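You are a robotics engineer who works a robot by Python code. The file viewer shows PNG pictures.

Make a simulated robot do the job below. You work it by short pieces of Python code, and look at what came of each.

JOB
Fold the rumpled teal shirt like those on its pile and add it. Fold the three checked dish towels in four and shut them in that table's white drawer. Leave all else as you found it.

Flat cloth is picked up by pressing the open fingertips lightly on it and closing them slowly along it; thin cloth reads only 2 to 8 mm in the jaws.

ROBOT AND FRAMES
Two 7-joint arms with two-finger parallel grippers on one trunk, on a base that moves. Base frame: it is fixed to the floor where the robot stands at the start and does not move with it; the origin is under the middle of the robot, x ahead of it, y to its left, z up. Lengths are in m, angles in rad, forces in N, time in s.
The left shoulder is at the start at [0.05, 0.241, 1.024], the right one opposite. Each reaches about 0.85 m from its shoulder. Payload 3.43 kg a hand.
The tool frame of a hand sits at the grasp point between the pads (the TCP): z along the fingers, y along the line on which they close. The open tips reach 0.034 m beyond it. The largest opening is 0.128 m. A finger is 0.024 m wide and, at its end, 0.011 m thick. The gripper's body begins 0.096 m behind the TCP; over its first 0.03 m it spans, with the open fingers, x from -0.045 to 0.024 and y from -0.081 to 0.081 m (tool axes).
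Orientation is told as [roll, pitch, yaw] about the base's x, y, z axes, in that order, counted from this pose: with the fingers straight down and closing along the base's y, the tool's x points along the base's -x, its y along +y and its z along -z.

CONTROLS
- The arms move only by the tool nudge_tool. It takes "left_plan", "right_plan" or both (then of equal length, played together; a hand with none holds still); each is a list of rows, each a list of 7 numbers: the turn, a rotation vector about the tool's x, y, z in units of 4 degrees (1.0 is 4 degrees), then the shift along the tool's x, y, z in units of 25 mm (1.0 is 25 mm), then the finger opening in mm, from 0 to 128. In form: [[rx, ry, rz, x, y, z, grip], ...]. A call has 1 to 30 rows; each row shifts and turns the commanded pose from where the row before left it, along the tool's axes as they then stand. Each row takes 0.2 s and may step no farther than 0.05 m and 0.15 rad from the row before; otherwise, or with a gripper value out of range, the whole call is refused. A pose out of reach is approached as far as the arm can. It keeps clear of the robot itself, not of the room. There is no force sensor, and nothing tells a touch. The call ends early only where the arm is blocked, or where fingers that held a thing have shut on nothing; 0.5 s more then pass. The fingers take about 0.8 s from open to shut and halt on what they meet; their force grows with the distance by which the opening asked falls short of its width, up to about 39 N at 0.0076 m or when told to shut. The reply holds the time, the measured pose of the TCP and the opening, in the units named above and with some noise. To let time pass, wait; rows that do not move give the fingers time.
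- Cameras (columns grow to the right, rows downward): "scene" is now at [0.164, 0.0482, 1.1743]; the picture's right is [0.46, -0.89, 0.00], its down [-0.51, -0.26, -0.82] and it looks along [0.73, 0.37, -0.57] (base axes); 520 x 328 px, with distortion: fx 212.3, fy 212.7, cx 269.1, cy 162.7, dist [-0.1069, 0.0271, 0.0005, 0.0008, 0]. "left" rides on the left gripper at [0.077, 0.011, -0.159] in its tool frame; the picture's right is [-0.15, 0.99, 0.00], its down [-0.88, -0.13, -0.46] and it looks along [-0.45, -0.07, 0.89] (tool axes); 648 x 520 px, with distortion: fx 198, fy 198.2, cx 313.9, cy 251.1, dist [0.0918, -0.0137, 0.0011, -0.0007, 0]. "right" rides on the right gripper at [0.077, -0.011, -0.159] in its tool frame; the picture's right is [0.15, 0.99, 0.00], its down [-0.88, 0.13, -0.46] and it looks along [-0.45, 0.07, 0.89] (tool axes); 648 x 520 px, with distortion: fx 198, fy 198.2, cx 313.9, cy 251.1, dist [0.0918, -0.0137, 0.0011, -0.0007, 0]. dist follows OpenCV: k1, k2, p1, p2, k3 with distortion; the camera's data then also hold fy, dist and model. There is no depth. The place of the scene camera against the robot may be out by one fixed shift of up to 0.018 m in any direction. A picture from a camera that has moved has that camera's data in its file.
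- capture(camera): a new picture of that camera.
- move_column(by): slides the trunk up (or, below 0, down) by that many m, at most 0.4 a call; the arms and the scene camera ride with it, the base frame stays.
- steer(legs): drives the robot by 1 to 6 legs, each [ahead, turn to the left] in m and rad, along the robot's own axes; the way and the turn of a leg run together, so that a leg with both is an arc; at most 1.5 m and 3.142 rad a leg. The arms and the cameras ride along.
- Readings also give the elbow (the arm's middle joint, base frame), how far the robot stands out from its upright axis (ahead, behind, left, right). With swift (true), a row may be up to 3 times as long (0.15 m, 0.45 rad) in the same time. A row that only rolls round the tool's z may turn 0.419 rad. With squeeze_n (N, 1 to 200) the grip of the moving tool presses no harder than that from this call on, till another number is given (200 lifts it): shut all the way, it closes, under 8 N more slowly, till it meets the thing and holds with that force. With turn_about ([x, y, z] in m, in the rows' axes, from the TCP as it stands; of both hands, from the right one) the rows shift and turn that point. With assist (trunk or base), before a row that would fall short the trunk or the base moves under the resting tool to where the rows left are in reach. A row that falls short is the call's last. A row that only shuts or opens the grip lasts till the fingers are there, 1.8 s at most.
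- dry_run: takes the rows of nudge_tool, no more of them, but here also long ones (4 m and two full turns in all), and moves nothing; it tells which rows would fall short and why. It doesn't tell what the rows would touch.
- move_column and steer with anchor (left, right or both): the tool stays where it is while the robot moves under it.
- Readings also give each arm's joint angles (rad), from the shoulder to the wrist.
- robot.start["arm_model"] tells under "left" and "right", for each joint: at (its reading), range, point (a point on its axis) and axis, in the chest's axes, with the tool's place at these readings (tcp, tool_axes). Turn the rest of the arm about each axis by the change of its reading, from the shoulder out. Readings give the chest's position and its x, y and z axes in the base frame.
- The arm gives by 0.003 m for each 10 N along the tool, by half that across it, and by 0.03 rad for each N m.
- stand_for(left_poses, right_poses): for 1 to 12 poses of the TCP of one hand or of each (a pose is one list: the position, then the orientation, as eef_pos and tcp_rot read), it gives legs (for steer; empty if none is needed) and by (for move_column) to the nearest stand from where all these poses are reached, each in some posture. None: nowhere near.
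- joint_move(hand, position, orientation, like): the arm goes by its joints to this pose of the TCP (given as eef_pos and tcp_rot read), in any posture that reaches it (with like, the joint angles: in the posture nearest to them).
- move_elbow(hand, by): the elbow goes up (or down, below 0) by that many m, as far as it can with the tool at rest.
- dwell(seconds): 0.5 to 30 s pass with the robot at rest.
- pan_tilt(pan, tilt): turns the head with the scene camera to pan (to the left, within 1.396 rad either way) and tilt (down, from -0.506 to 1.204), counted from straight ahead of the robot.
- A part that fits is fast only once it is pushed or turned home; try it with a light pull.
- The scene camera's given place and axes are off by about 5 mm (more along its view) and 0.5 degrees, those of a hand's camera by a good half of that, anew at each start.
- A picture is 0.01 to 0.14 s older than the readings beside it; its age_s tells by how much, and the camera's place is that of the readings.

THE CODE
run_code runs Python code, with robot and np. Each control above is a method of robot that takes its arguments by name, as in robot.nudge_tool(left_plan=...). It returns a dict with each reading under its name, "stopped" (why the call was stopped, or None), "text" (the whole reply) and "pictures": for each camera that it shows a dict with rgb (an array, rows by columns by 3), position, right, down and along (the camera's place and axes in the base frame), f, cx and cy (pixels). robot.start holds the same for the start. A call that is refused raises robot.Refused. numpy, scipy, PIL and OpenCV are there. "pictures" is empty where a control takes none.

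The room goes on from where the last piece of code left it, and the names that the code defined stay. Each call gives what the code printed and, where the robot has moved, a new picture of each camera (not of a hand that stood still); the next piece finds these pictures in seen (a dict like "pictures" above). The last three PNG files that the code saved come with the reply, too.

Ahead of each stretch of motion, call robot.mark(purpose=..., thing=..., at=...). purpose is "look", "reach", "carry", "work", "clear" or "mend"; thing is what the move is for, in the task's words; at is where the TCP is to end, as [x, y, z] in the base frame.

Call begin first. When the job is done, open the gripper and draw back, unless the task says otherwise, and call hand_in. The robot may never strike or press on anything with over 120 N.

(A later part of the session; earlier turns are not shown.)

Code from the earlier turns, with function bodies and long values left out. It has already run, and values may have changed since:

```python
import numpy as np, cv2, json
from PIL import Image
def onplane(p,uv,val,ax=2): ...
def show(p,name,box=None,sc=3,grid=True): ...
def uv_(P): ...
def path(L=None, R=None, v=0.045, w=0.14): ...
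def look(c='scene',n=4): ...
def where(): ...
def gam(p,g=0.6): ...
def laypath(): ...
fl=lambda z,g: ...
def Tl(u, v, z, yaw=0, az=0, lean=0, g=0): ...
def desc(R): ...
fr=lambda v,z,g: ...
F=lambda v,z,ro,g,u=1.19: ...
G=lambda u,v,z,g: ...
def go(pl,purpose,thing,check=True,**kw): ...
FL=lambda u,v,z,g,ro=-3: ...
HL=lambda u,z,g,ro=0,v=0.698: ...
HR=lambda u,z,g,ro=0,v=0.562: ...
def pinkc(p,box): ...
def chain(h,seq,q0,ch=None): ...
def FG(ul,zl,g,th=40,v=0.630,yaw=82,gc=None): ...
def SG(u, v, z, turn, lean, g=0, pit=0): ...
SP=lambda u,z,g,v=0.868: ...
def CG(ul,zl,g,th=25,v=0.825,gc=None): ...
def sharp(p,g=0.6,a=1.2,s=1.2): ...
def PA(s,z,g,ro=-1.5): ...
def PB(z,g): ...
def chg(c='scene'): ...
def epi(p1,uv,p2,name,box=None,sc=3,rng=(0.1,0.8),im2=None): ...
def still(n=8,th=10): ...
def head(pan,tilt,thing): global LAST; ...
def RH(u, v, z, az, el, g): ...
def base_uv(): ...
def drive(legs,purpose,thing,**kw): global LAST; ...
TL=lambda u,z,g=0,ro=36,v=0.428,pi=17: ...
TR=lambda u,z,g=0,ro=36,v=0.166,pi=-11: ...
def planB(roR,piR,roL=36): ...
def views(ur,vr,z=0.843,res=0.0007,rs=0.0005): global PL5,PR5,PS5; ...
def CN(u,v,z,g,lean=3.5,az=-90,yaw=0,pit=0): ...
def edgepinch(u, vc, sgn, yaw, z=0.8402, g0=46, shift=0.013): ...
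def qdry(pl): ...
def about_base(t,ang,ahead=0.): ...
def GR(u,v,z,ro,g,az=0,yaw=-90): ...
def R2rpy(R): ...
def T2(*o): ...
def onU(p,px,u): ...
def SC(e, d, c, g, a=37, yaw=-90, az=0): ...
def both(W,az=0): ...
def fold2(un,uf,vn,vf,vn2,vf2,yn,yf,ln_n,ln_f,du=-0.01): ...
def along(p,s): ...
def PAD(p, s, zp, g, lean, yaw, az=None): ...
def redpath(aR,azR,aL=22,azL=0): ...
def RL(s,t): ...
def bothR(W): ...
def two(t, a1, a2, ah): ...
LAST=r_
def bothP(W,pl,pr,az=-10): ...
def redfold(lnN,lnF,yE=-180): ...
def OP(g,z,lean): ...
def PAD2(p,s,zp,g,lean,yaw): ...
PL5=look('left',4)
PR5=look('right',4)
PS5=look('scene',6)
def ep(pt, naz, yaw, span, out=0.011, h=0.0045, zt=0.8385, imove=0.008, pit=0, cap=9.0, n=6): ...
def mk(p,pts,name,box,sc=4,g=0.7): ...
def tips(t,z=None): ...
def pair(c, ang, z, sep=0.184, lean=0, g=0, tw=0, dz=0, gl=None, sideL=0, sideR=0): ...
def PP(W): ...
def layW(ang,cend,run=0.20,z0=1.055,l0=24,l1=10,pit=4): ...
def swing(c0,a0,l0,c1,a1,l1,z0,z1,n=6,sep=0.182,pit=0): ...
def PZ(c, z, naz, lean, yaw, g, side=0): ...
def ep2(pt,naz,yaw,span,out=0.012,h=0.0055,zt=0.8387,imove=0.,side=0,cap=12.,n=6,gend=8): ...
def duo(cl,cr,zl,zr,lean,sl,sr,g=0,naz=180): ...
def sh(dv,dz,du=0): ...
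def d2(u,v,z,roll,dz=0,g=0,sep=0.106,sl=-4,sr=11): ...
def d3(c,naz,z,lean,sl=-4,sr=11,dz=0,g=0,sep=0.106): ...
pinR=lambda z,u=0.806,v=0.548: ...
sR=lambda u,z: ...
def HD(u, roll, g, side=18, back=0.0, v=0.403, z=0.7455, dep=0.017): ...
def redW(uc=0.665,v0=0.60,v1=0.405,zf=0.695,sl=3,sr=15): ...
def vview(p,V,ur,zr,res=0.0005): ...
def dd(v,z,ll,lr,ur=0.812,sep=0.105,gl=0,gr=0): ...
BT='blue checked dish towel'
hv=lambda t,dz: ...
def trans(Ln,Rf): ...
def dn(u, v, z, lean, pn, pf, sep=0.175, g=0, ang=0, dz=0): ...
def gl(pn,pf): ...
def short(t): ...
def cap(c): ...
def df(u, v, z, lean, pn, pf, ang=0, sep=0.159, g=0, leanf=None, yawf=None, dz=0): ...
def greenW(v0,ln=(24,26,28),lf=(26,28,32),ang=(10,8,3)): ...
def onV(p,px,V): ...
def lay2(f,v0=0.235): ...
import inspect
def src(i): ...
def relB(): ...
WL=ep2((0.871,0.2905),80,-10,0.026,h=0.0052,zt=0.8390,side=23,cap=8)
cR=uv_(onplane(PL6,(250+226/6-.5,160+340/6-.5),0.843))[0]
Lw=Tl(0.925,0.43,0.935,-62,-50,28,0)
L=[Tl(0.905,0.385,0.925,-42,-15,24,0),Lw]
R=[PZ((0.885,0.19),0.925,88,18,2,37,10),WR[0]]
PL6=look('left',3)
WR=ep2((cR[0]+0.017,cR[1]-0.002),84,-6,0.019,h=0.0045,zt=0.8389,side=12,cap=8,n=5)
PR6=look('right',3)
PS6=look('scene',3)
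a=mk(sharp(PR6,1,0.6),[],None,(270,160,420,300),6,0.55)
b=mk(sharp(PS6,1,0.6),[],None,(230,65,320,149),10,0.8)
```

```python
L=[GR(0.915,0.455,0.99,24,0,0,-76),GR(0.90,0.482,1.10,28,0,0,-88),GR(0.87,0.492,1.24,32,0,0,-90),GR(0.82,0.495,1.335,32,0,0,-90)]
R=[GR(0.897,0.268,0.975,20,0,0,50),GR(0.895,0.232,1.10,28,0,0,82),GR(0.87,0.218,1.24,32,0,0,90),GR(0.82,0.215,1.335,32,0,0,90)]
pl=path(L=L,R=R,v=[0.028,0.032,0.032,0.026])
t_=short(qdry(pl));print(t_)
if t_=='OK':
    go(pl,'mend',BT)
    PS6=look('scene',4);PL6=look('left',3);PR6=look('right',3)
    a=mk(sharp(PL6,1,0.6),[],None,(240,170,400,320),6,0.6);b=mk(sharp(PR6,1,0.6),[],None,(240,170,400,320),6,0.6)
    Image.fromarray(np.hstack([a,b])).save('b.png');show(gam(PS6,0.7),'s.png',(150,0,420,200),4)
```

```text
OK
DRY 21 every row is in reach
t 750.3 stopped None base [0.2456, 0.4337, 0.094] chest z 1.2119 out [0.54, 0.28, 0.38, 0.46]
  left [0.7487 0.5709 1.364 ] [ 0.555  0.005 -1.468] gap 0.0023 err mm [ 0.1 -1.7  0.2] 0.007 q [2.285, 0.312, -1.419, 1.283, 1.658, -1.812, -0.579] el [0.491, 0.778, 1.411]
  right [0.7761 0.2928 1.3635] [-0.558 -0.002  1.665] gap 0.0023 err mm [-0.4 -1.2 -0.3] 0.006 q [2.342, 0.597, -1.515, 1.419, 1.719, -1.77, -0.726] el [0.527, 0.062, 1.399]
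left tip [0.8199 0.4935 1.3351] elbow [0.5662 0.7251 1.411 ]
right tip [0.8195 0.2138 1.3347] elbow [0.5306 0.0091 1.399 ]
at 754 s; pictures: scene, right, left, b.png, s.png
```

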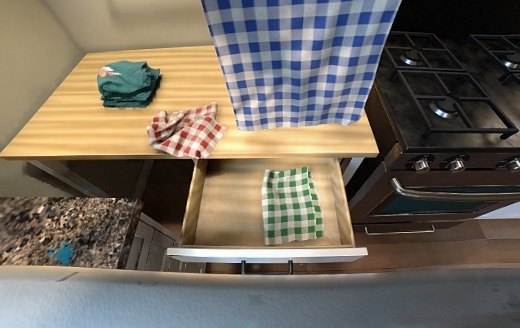

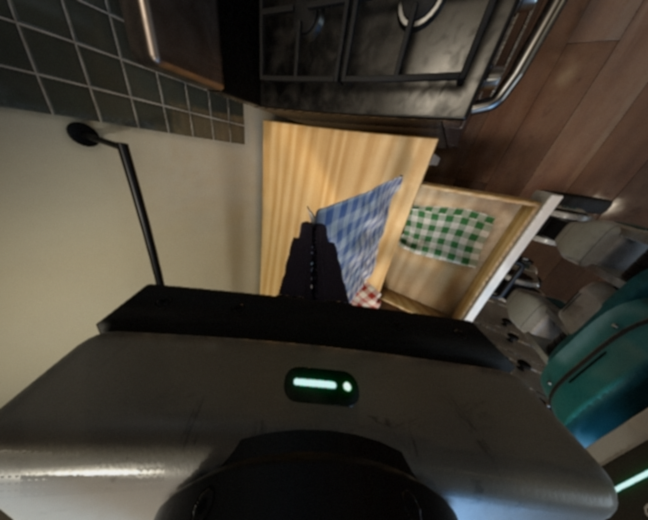

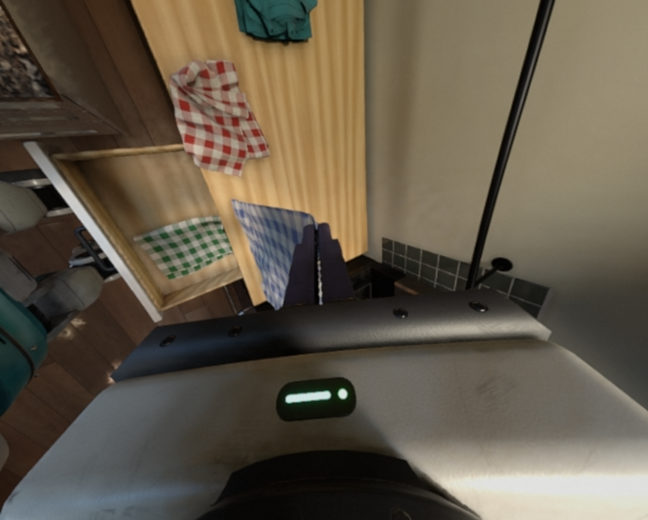

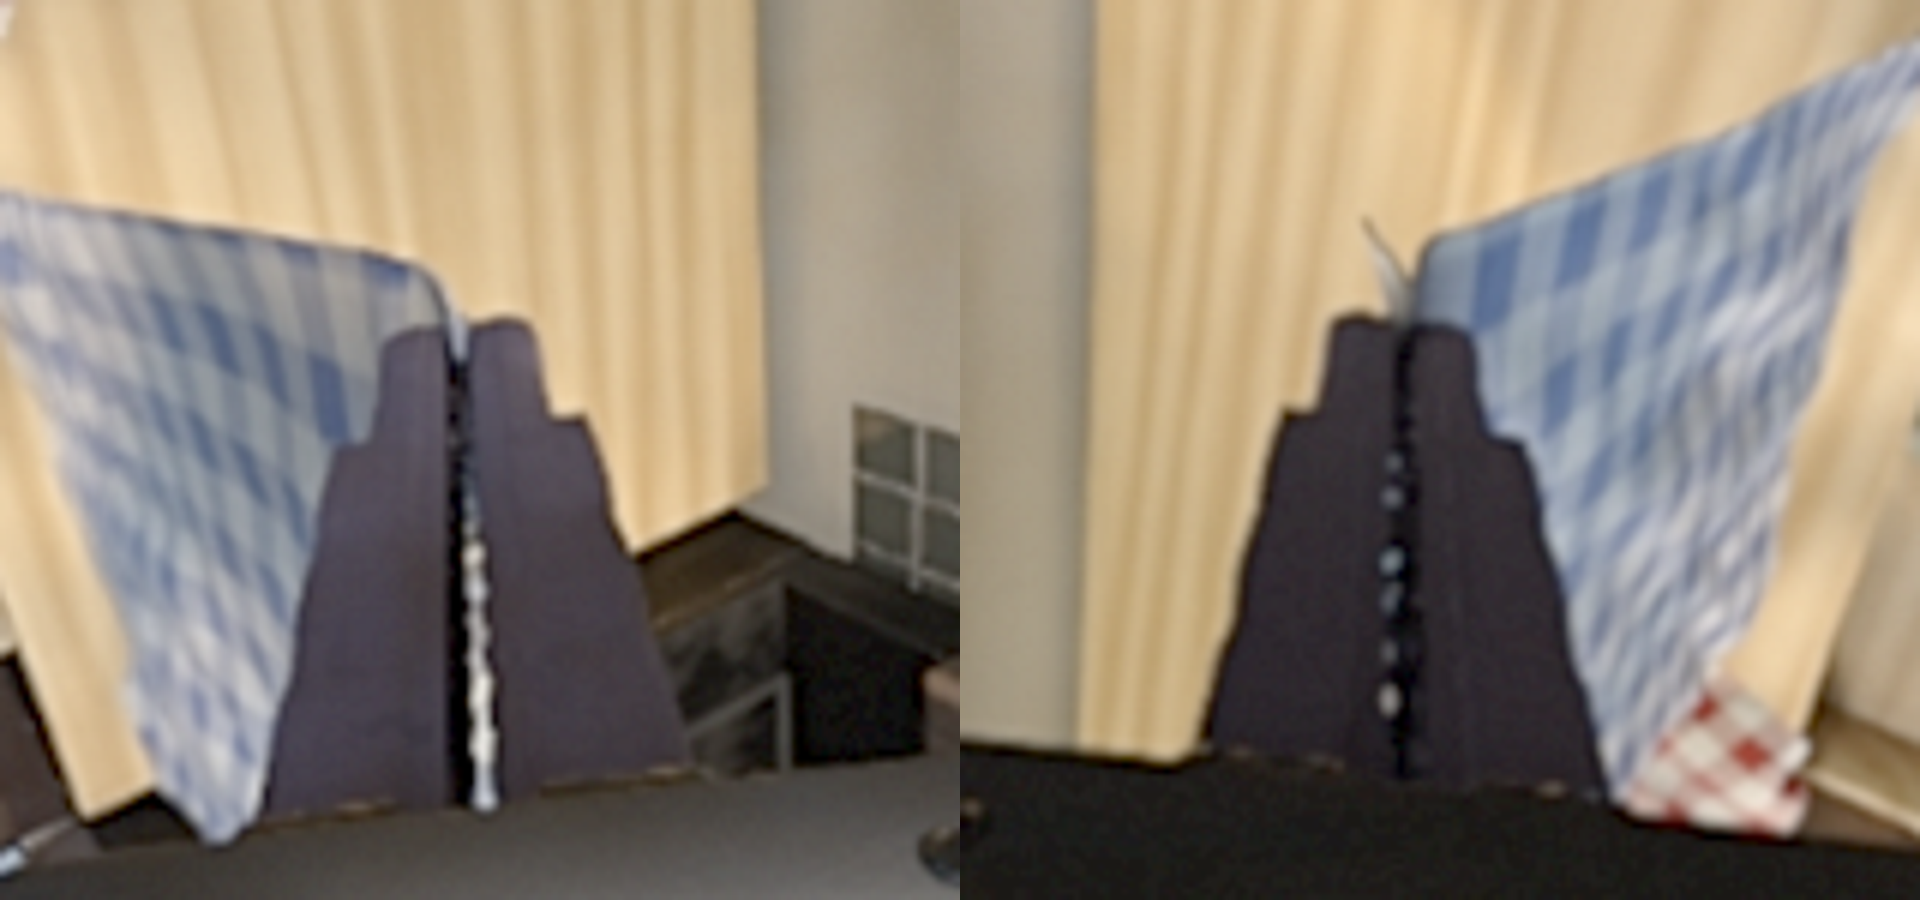

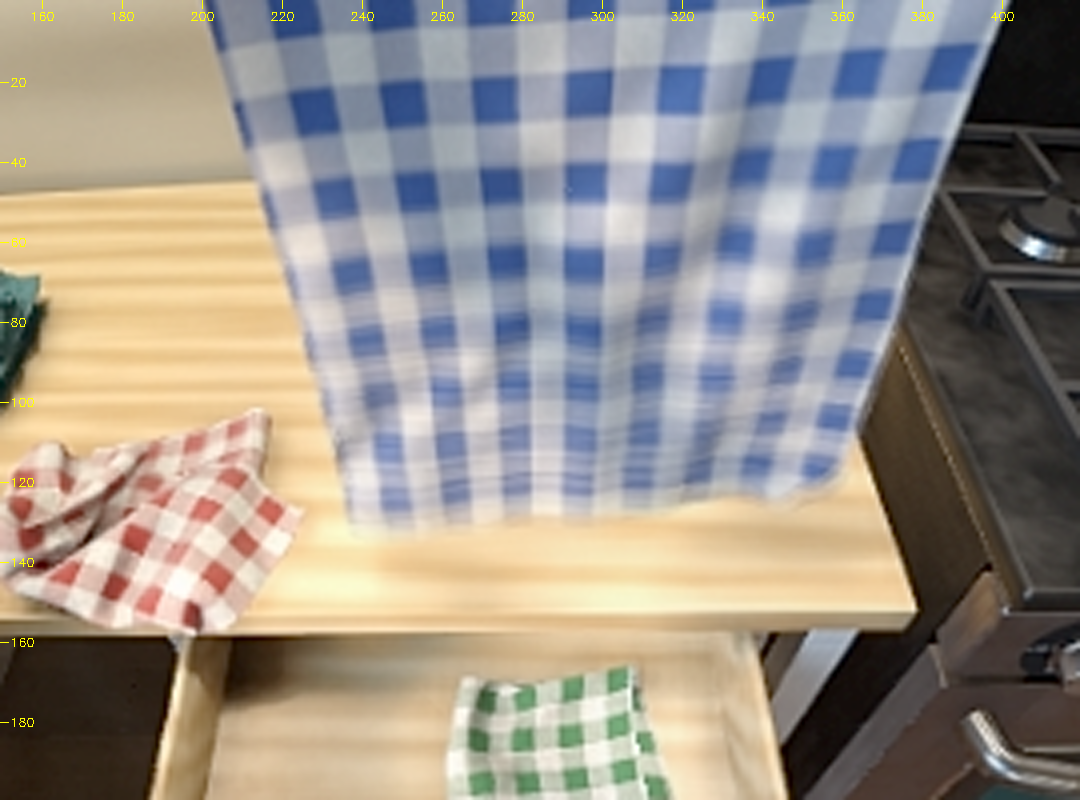

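```python
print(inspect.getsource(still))
still()
PS6=look('scene',3);PL6=look('left',2);PR6=look('right',2)
a=mk(sharp(PL6,1,0.6),[],None,(210,170,330,320),6,0.6);b=mk(sharp(PR6,1,0.6),[],None,(310,160,430,310),6,0.6)
Image.fromarray(np.hstack([a,b])).save('b.png');show(sharp(PS6,0.7,0.6),'s.png',(220,90,380,165),9)
```

```text
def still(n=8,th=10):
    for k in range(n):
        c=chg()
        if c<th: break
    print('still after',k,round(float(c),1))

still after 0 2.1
at 754 s; pictures: b.png, s.png
```

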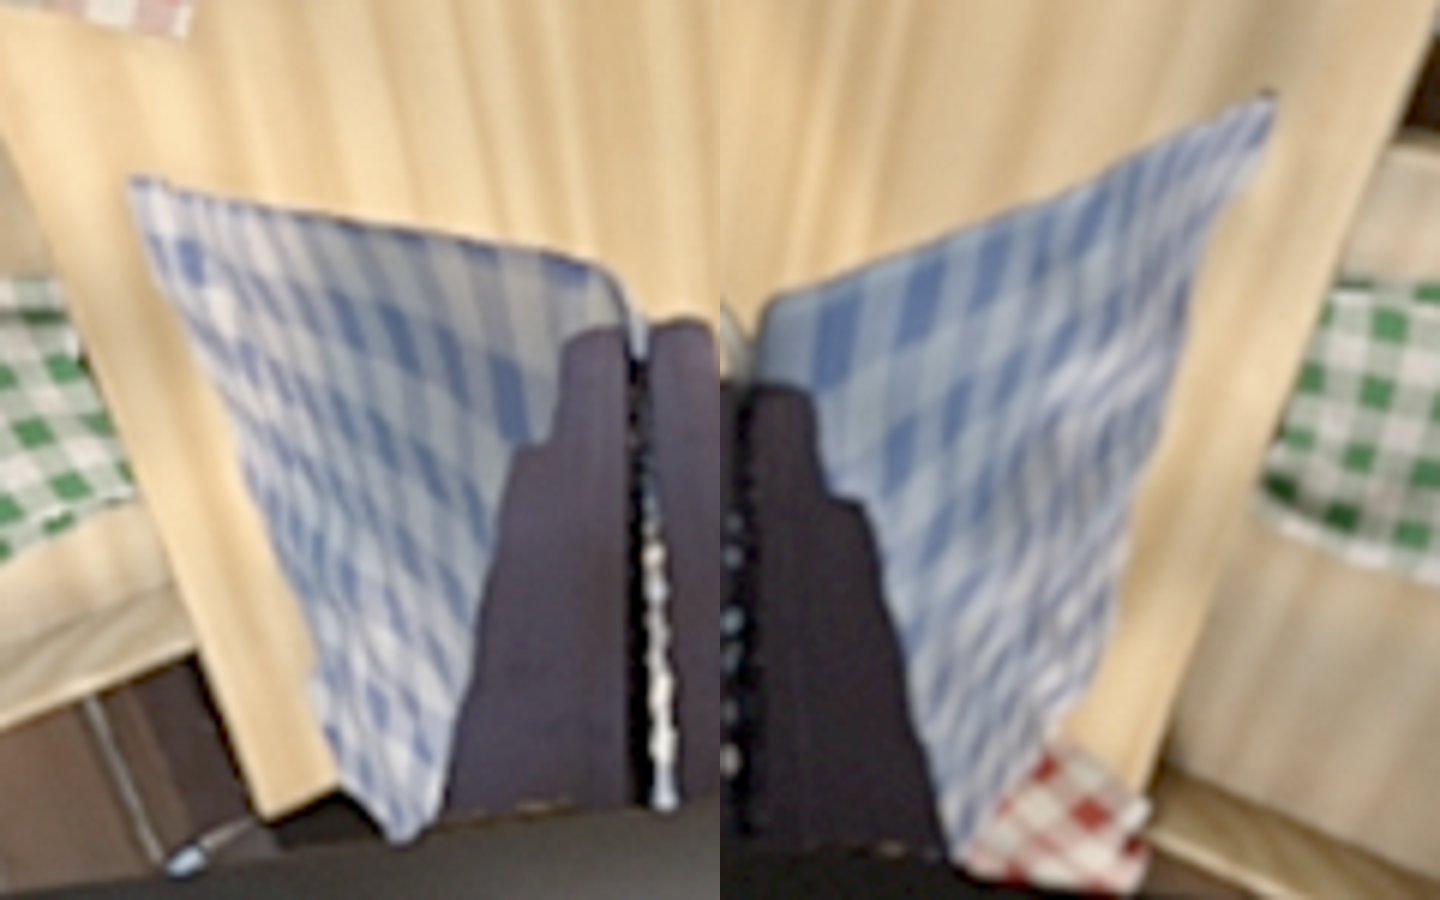

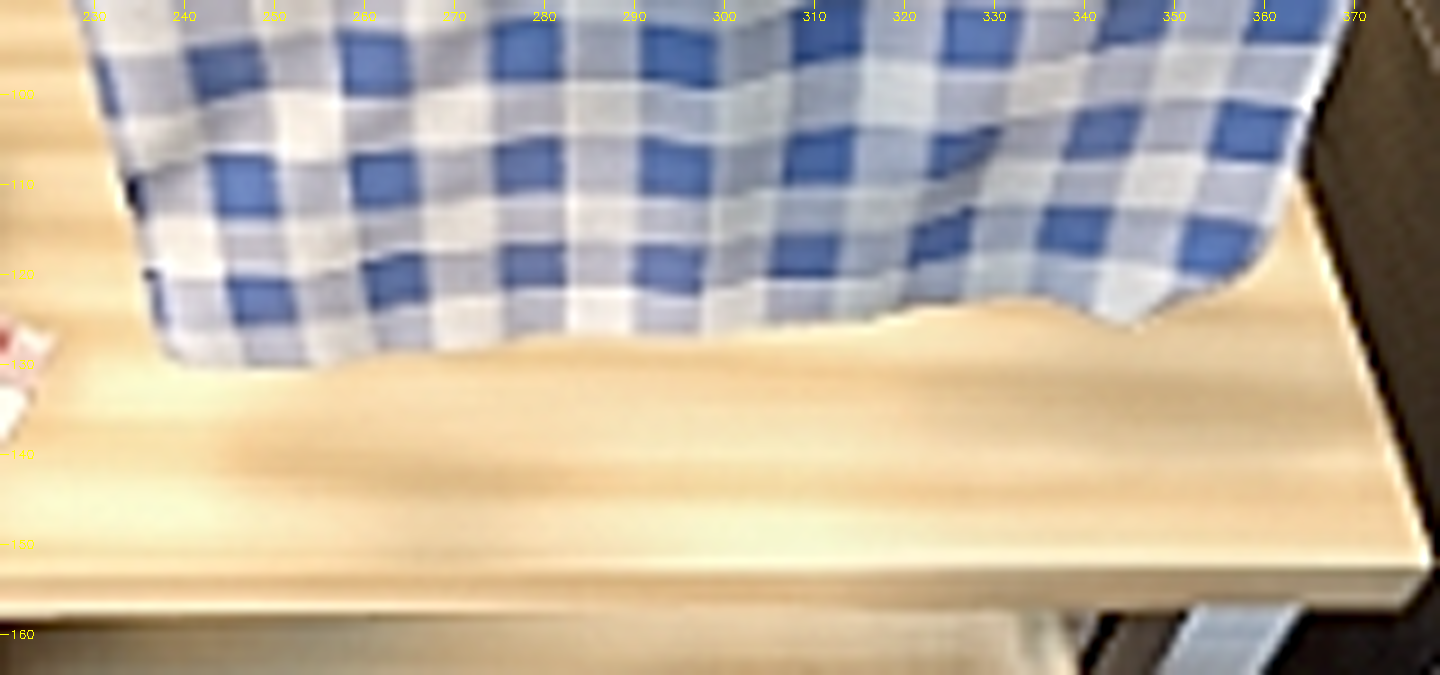

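```python
T2((PL6,(231.3,199.8)),(PS6,(238.5,129.5)))
T2((PR6,(401.5,175.5)),(PS6,(359,119)))
for px in ((250,130),(295,127),(325,123),(345,125)): print(onU(PS6,px,0.825))
def lay(W,vc,sep,dz=0.,du=0.):
    return [GR(u+du,vc+sep/2,z+dz,ro,g) for u,z,ro,g in W],[GR(u,vc-sep/2,z,ro,g,0,90) for u,z,ro,g in W]
A=[(0.76,1.32,28,0),(0.745,1.27,26,0),(0.85,1.25,36,0),(0.945,1.205,48,0),(1.035,1.125,60,0),(1.125,1.04,68,0),(1.01,1.015,50,0),(0.925,0.965,36,0),(0.842,0.857,24,0)]
for vc in (0.335,0.355):
    L,R=lay(A,vc,0.28);print(vc,short(qdry(path(L=L,R=R,v=0.1,w=0.4))))
for vc in (0.33,0.355):
  for pf in (22,26,30):
    WRn=ep2((0.81,vc+0.026),-90,0,0.054,h=0.005,side=-4,cap=9,n=8,imove=0.004);WLf=ep2((0.985,vc+0.022),-90,-180,0.044,h=0.0085,side=-pf,cap=15,out=0.013,n=7)
    Rt=PZ((0.81,vc-0.02),0.852,-90,0,0,0,-12)
    mid=[GR(0.85,0.55,1.0,20,40,0,-130),GR(0.80,0.22,1.0,15,40,0,40)]
    print('df',vc,pf,short(qdry(path(L=[mid[0],hv(WLf[0],0.02),WLf[2],WLf[-1]],R=[mid[1],Rt,None,None],v=0.2,w=0.5))))
  for pf in (14,18,22):
    WLn=ep2((0.81,vc+0.026),-90,0,0.054,h=0.005,side=-4,cap=9,n=8,imove=0.004);WRf=ep2((0.985,vc+0.022),-90,180,0.044,h=0.0085,side=-pf,cap=15,out=0.013,n=7)
    Lt=PZ((0.81,vc-0.02),0.852,-90,8,0,0,-8)
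    mid=[GR(0.80,0.50,1.0,15,40,0,-40),GR(0.90,0.18,1.0,20,40,0,130)]
    print('dn',vc,pf,short(qdry(path(L=[mid[0],WLn[2],Lt,None,None,None],R=[mid[1],None,None,hv(WRf[0],0.02),WRf[2],WRf[-1]],v=0.2,w=0.5))))
```

```text
[0.8155 0.4822 0.8908] [array([-0.9, -0.9]), array([ 1. , -0.5])]
[0.8173 0.1661 0.9283] [array([ 0.6, -0.5]), array([-0.5, -0.3])]
[0.825  0.4551 0.8752]
[0.825  0.3294 0.8865]
[0.825  0.249  0.9027]
[0.825  0.1913 0.895 ]
0.335 OK
0.355 OK
df 0.33 22 [('left hand', '4, 5, 6', 'the arm is stretched', '0.009 m')]
df 0.33 26 [('left hand', '5', "the arm would meet the robot's body", '0.016 m')]
df 0.33 30 OK
dn 0.33 14 [('right hand', '7, 8, 9', 'the arm is stretched', '0.005 m')]
dn 0.33 18 [('right hand', '8, 9', 'the arm would meet the other arm', '0.043 m')]
dn 0.33 22 [('right hand', '8, 9', 'the arm would meet the other arm', '0.044 m')]
df 0.355 22 [('left hand', '5', "the arm would meet the robot's body", '0.011 m')]
df 0.355 26 OK
df 0.355 30 OK
dn 0.355 14 [('right hand', '7, 8, 9', 'the arm is stretched', '0.016 m')]
dn 0.355 18 [('right hand', '8, 9', 'the arm would meet the other arm', '0.053 m')]
dn 0.355 22 [('right hand', '8, 9', 'the arm would meet the other arm', '0.048 m')]
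at 754 s; pictures: scene
```

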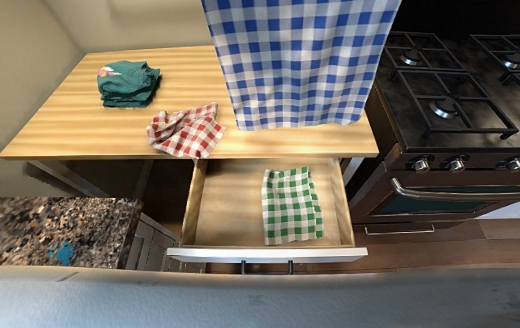

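```python
VC=0.357
def lay2(W,vc=VC,sep=0.281):
    return [GR(u,vc+sep/2,z,ro,g) for u,z,ur,zr,ro,g in W],[GR(ur,vc-sep/2,zr,ro,g,0,90) for u,z,ur,zr,ro,g in W]
A=[(0.78,1.322,0.78,1.305,29,0),(0.745,1.295,0.745,1.274,26,0),(0.742,1.25,0.742,1.228,26,0),(0.82,1.247,0.82,1.225,32,0),(0.872,1.24,0.872,1.218,38,0)]
L,R=lay2(A)
go(path(L=L,R=R,v=[0.015,0.013,0.014,0.018,0.014],w=0.07),'work',BT)
views((0.72,0.92),(0.14,0.56),z=0.841)
show(sharp(PS5,0.7,0.6),'s.png',(215,90,375,175),9)
```

```text
DRY 21 every row is in reach
t 758.5 stopped None base [0.2456, 0.4337, 0.094] chest z 1.2111 out [0.59, 0.28, 0.41, 0.49]
  left [0.7975 0.5789 1.2667] [ 0.663 -0.002 -1.47 ] gap 0.0023 err mm [ 0.4 -1.1 -0.1] 0.002 q [2.189, 0.424, -1.618, 1.548, 1.531, -1.506, -0.442] el [0.5, 0.812, 1.379]
  right [0.825  0.2991 1.2447] [-0.66   0.     1.669] gap 0.0023 err mm [-0.2 -1.3 -0.1] 0.004 q [2.149, 0.723, -1.621, 1.71, 1.496, -1.477, -0.576] el [0.545, 0.0311, 1.345]
left tip [0.8722 0.4964 1.2399] elbow [0.5786 0.758  1.379 ]
right tip [0.8716 0.2152 1.2178] elbow [ 0.5454 -0.0235  1.345 ]
at 760 s; pictures: scene, right, left, t.png, a.png, s.png
```

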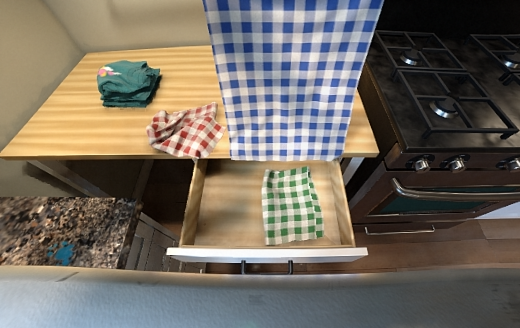

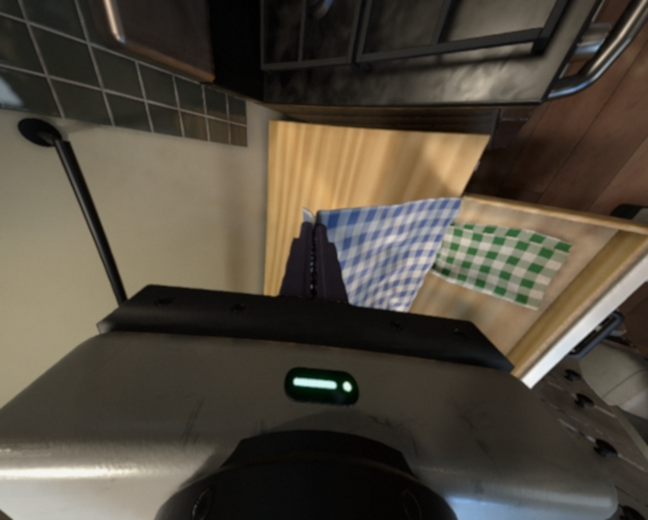

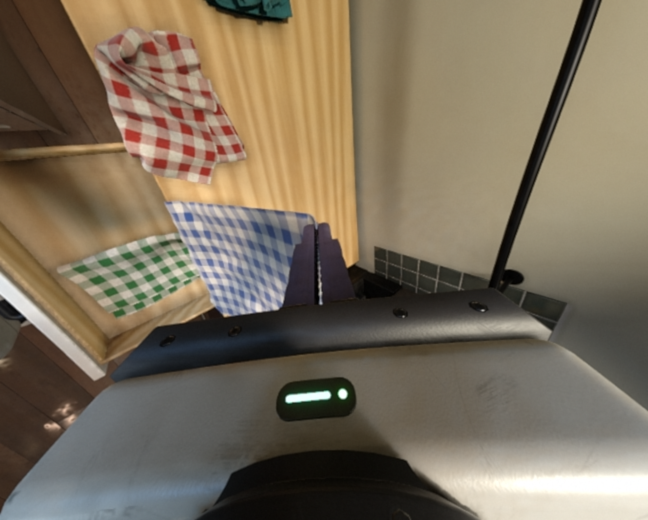

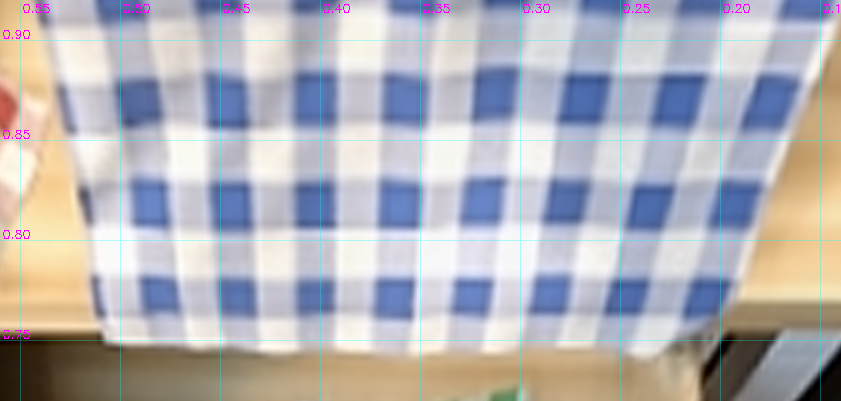

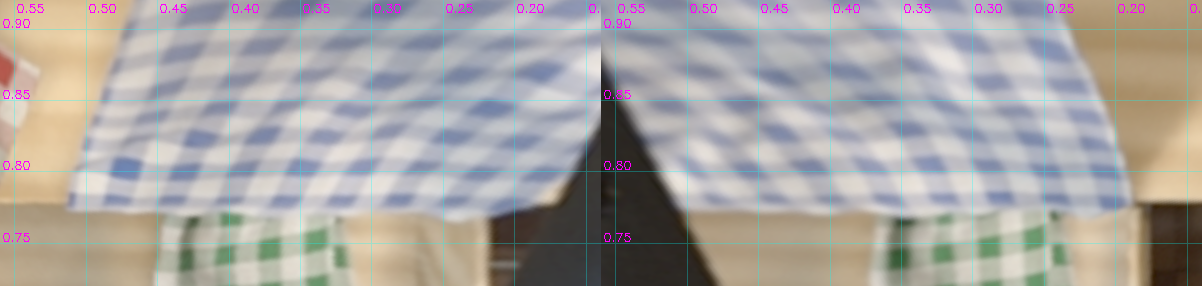

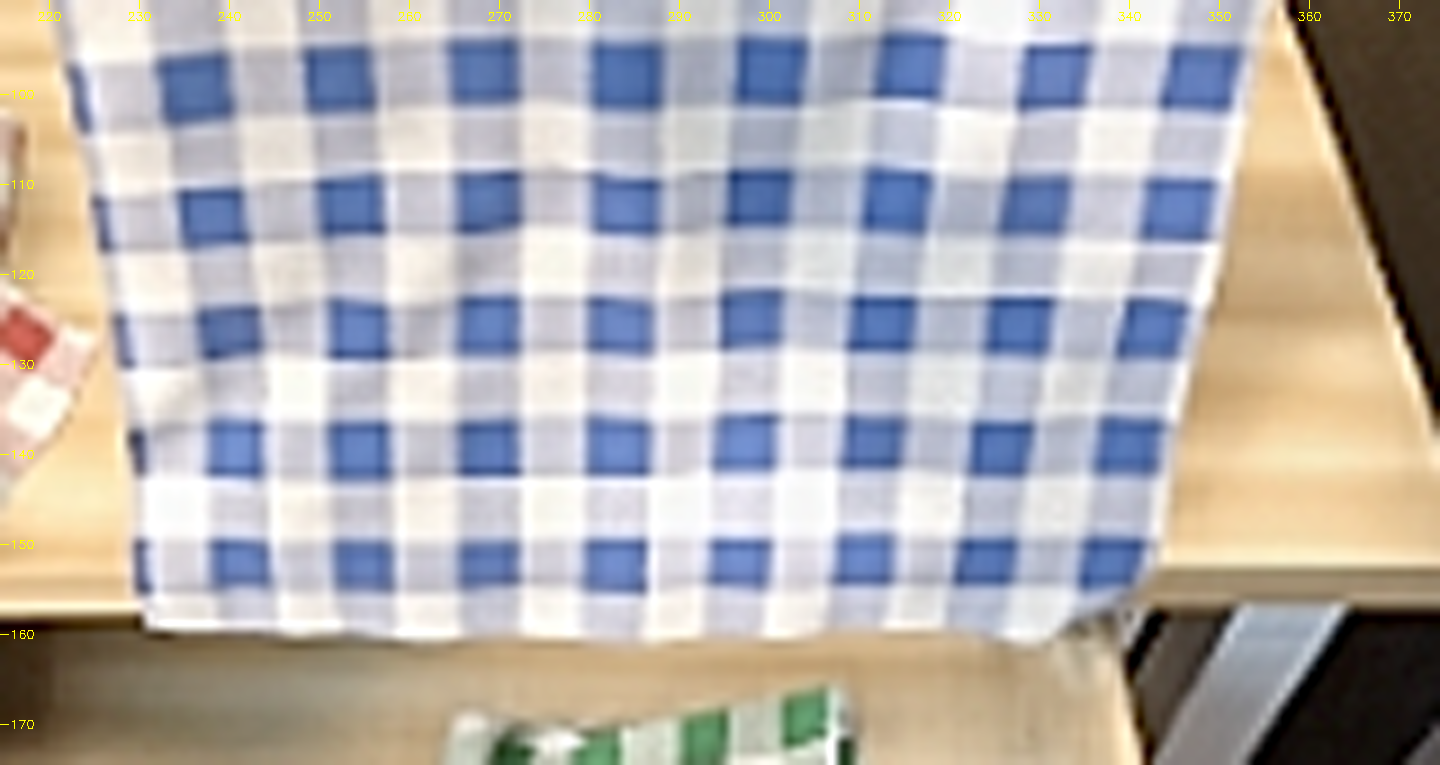

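```python
A=[(0.90,1.238,0.90,1.216,41,0),(0.925,1.228,0.925,1.206,44,0)]
L,R=lay2(A)
go(path(L=L,R=R,v=[0.012,0.012],w=0.07),'work',BT)
views((0.72,0.92),(0.14,0.56),z=0.841)
show(sharp(PS5,0.7,0.6),'s.png',(215,90,375,175),9)
```

```text
DRY 6 every row is in reach
t 761.3 stopped None base [0.2456, 0.4337, 0.094] chest z 1.2112 out [0.64, 0.28, 0.41, 0.49]
  left [0.8473 0.5834 1.2521] [ 0.771  0.004 -1.468] gap 0.0023 err mm [ 0.1 -1.6 -0.4] 0.006 q [2.121, 0.401, -1.658, 1.496, 1.375, -1.389, -0.447] el [0.514, 0.807, 1.363]
  right [0.8752 0.3043 1.2303] [-0.77  -0.004  1.667] gap 0.0023 err mm [-0.1 -1.1 -0.2] 0.006 q [2.084, 0.696, -1.667, 1.653, 1.347, -1.33, -0.574] el [0.558, 0.039, 1.333]
left tip [0.925  0.4961 1.2277] elbow [0.592  0.7517 1.363 ]
right tip [0.9249 0.2154 1.2059] elbow [ 0.5591 -0.0169  1.333 ]
at 763 s; pictures: scene, right, left, t.png, a.png, s.png
```

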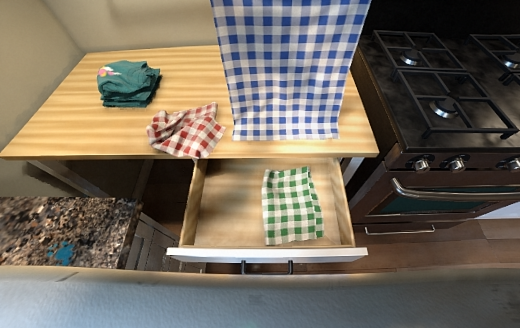

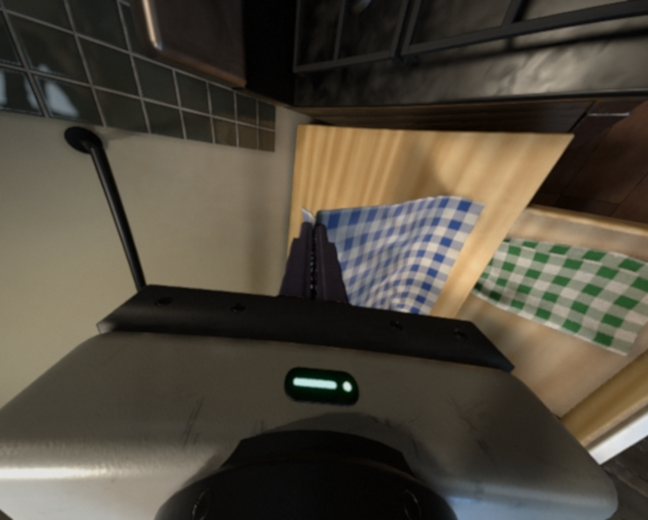

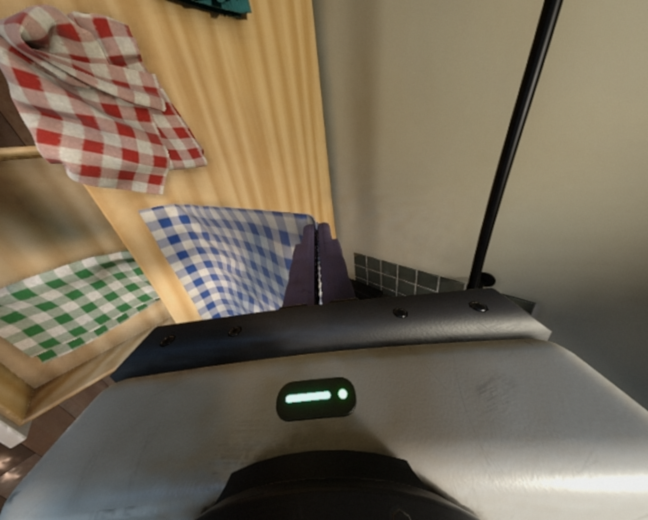

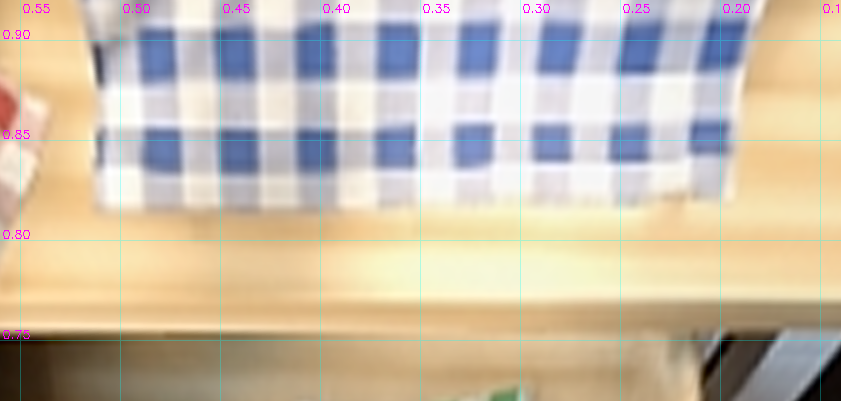

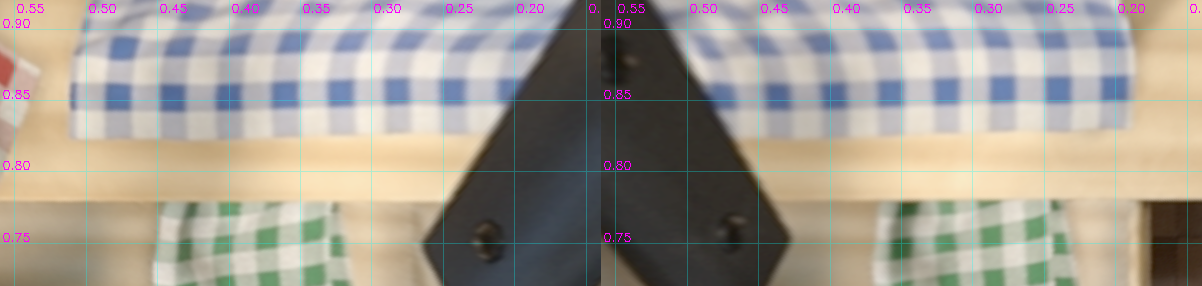

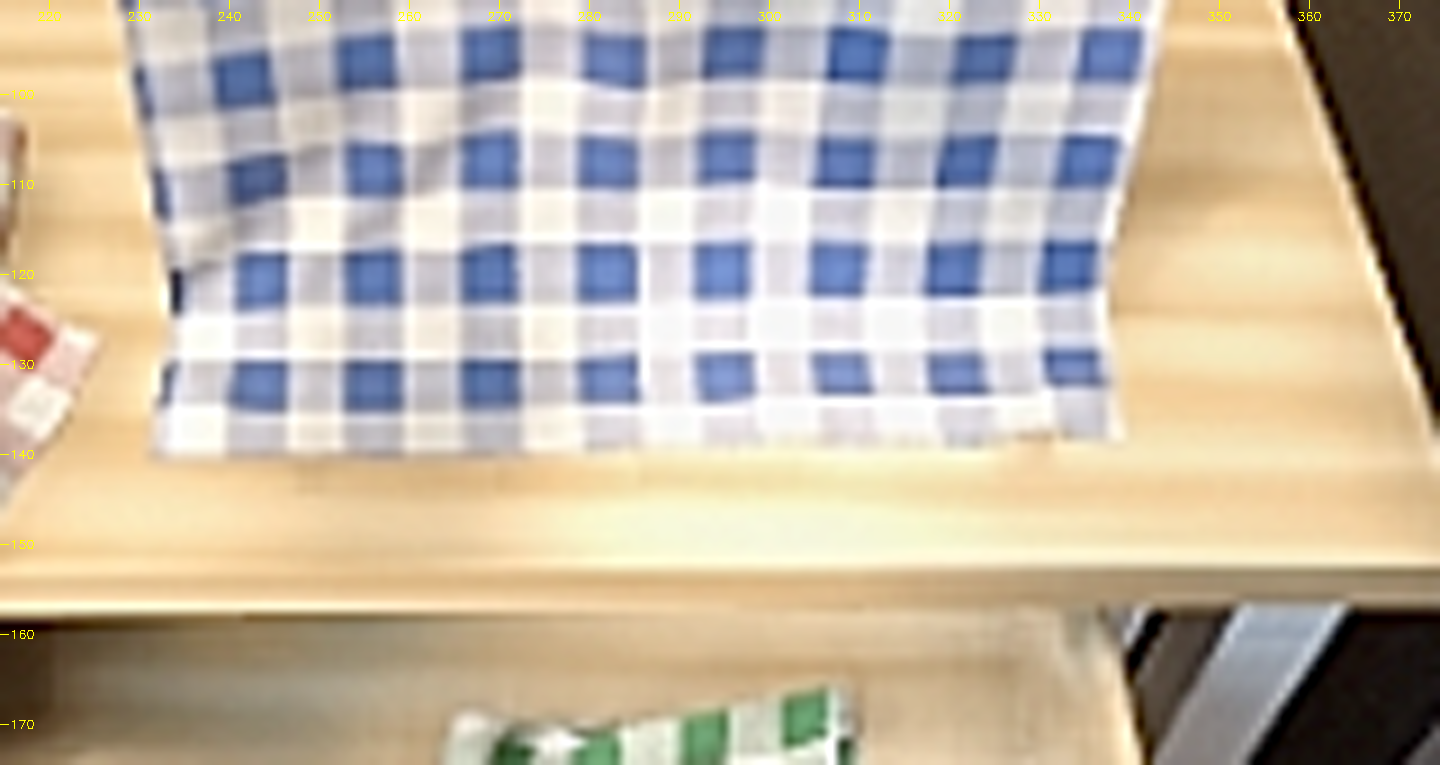

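```python
A=[(0.981,1.168,0.983,1.147,52,0),(1.049,1.098,1.051,1.077,60,0),(1.106,1.038,1.108,1.017,66,0),(1.065,1.033,1.067,1.013,58,0),(0.995,1.018,1.005,1.0,48,0),(0.922,0.968,0.94,0.956,36,0),(0.878,0.905,0.899,0.90,28,0),(0.866,0.875,0.889,0.873,25,0)]
L,R=lay2(A,vc=0.353)
go(path(L=L,R=R,v=[0.02,0.024,0.022,0.02,0.024,0.025,0.02,0.014],w=0.08),'work',BT)
views((0.78,1.10),(0.14,0.56),z=0.843)
a=mk(sharp(PL5,1,0.6),[],None,(230,170,390,320),6,0.6);b=mk(sharp(PR5,1,0.6),[],None,(250,170,410,320),6,0.6)
Image.fromarray(np.hstack([a,b])).save('b.png')
```

```text
DRY 30 every row is in reach
t 769.3 stopped None base [0.2456, 0.4337, 0.094] chest z 1.2103 out [0.61, 0.28, 0.41, 0.49]
  left [0.7977 0.5749 0.9058] [ 0.431  0.    -1.471] gap 0.0023 err mm [-0.4 -1.2 -0. ] 0.005 q [1.62, 0.396, -1.922, 1.62, 1.152, -1.119, -0.185] el [0.556, 0.811, 1.218]
  right [0.8488 0.2979 0.9036] [-0.433 -0.003  1.672] gap 0.0023 err mm [-0.2 -0.9 -0.2] 0.005 q [1.595, 0.668, -1.899, 1.63, 1.162, -1.033, -0.442] el [0.593, 0.049, 1.21]
left tip [0.8653 0.4924 0.8749] elbow [0.6342 0.7514 1.218 ]
right tip [0.8886 0.2118 0.8727] elbow [ 0.5949 -0.0104  1.21  ]
at 769 s; pictures: scene, right, left, t.png, a.png, b.png
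```

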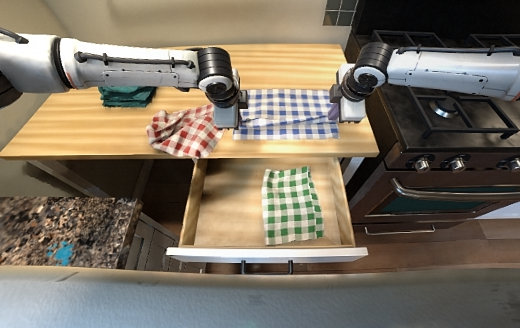

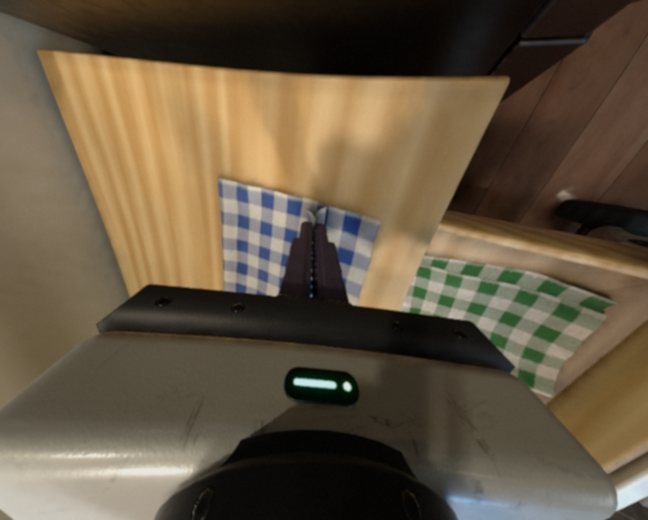

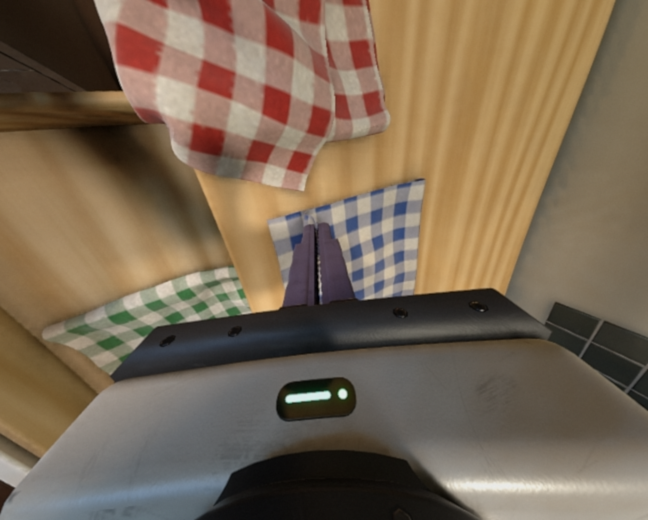

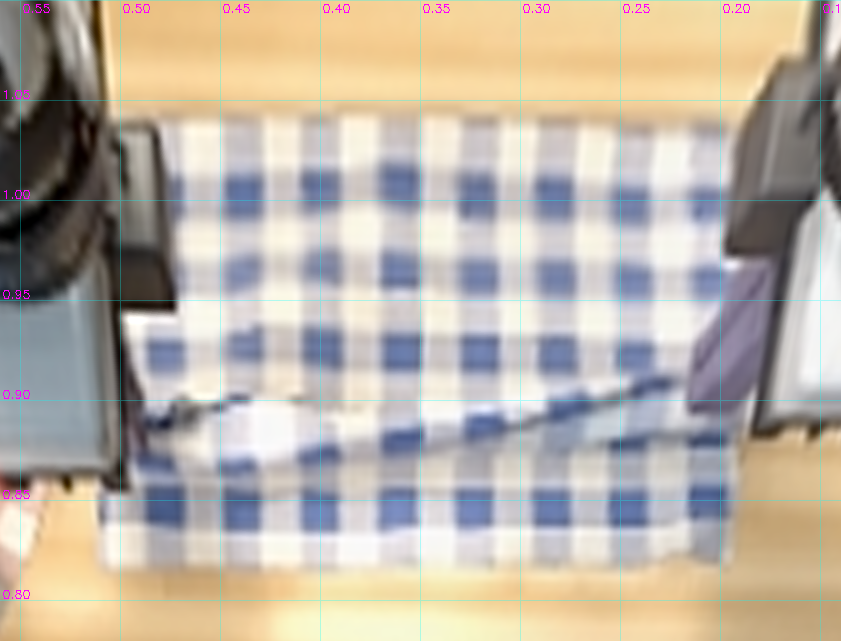

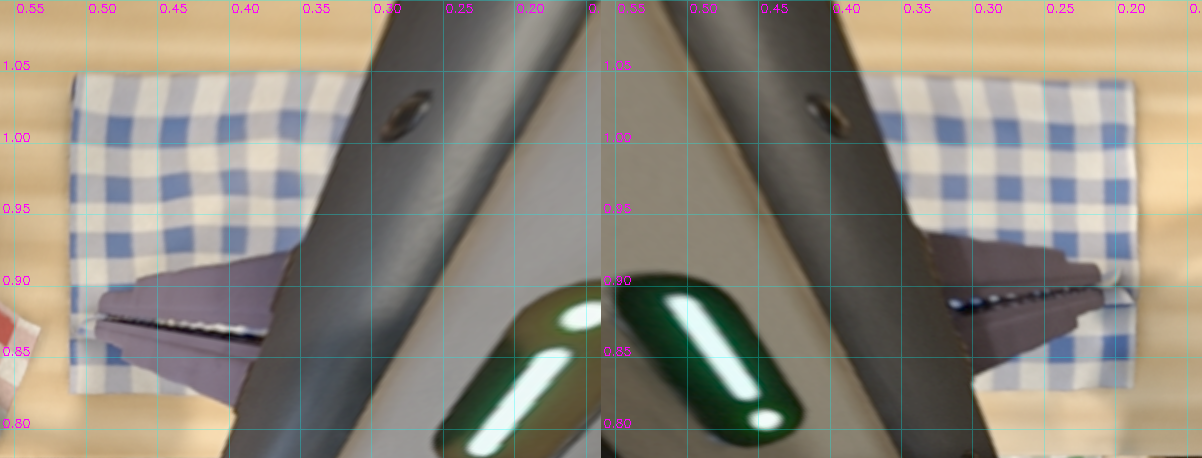

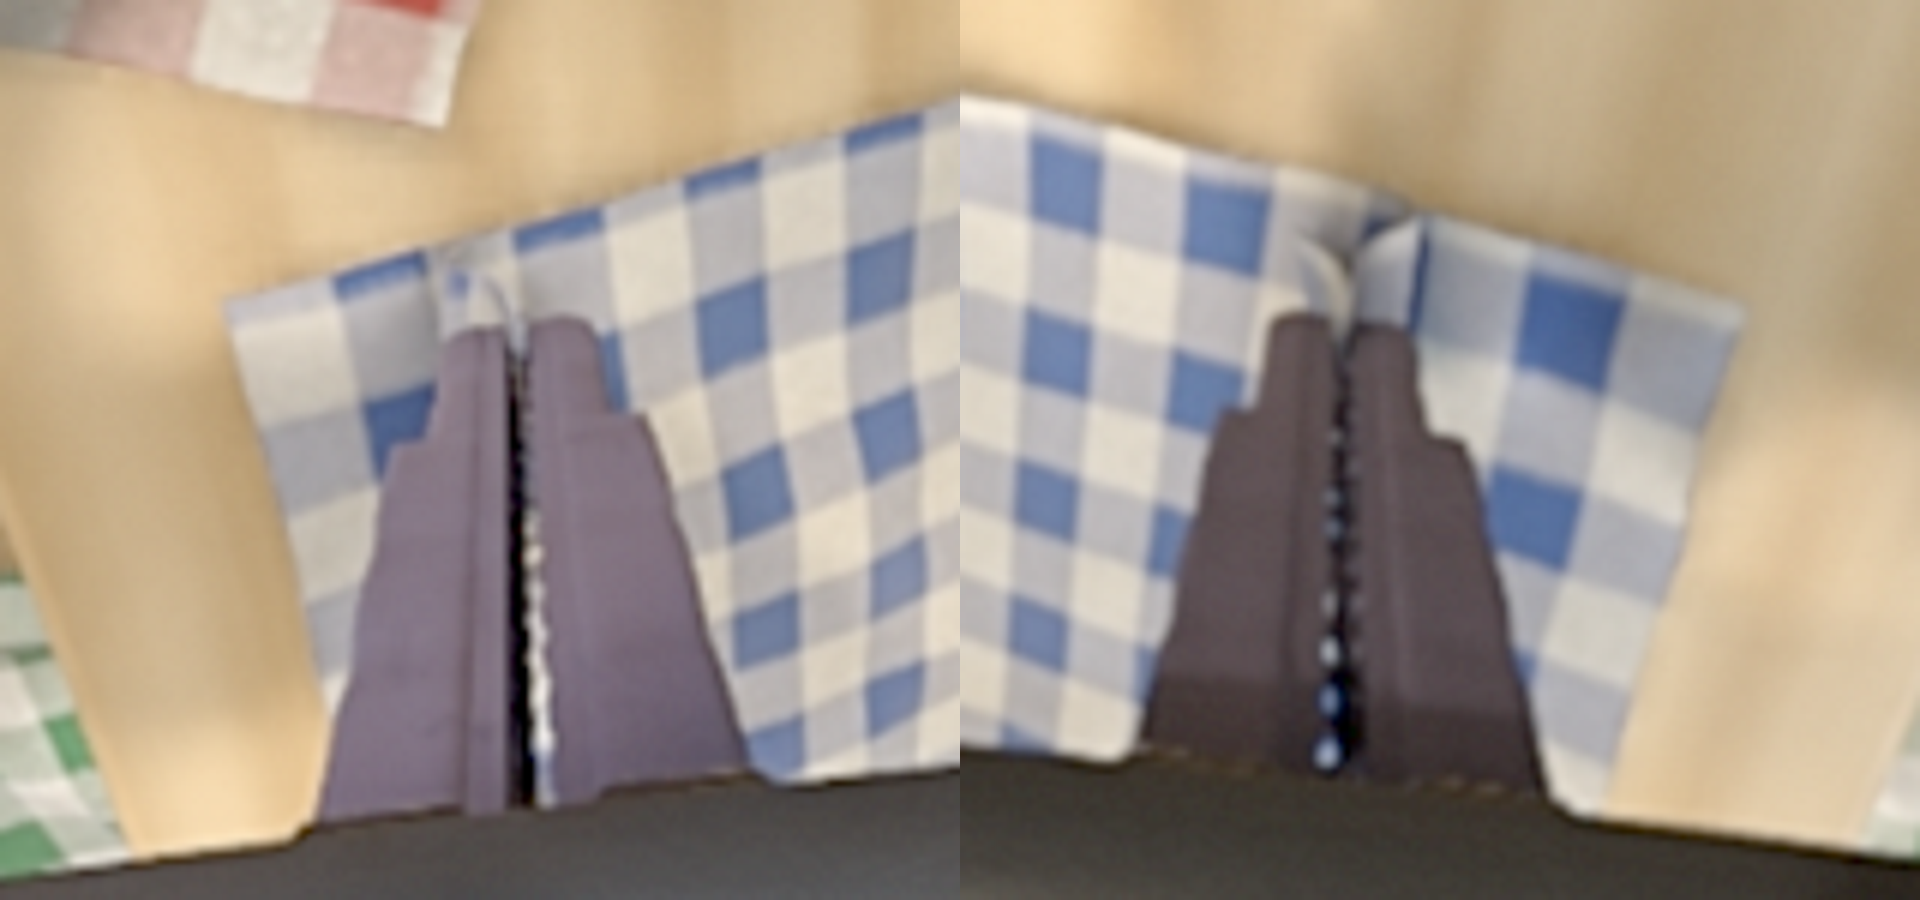

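```python
for px in ((247.5,122.5),(246.5,110),(245,97.5)): print(onU(PS6,px,0.825))
a=vview(PL6,0.505,(0.70,0.95),(0.85,1.37),0.0006);b=vview(PR6,0.19,(0.70,0.95),(0.85,1.37),0.0006)
Image.fromarray(np.hstack([a,b])).save('a.png')
PS7=look('scene',6)
show(sharp(PS7,0.9,0.8),'s.png',(225,80,350,145),12)
PL7=look('left',6);PR7=look('right',6)
a=mk(sharp(PL7,1,0.8),[],None,(285,195,345,245),14,0.6);b=mk(sharp(PR7,1,0.8),[],None,(285,190,345,240),14,0.6)
Image.fromarray(np.hstack([a,b])).save('b.png')
```

```text
[0.825  0.4593 0.906 ]
[0.825  0.4576 0.9519]
[0.825  0.4573 0.9924]
at 769 s; pictures: a.png, s.png, b.png
```

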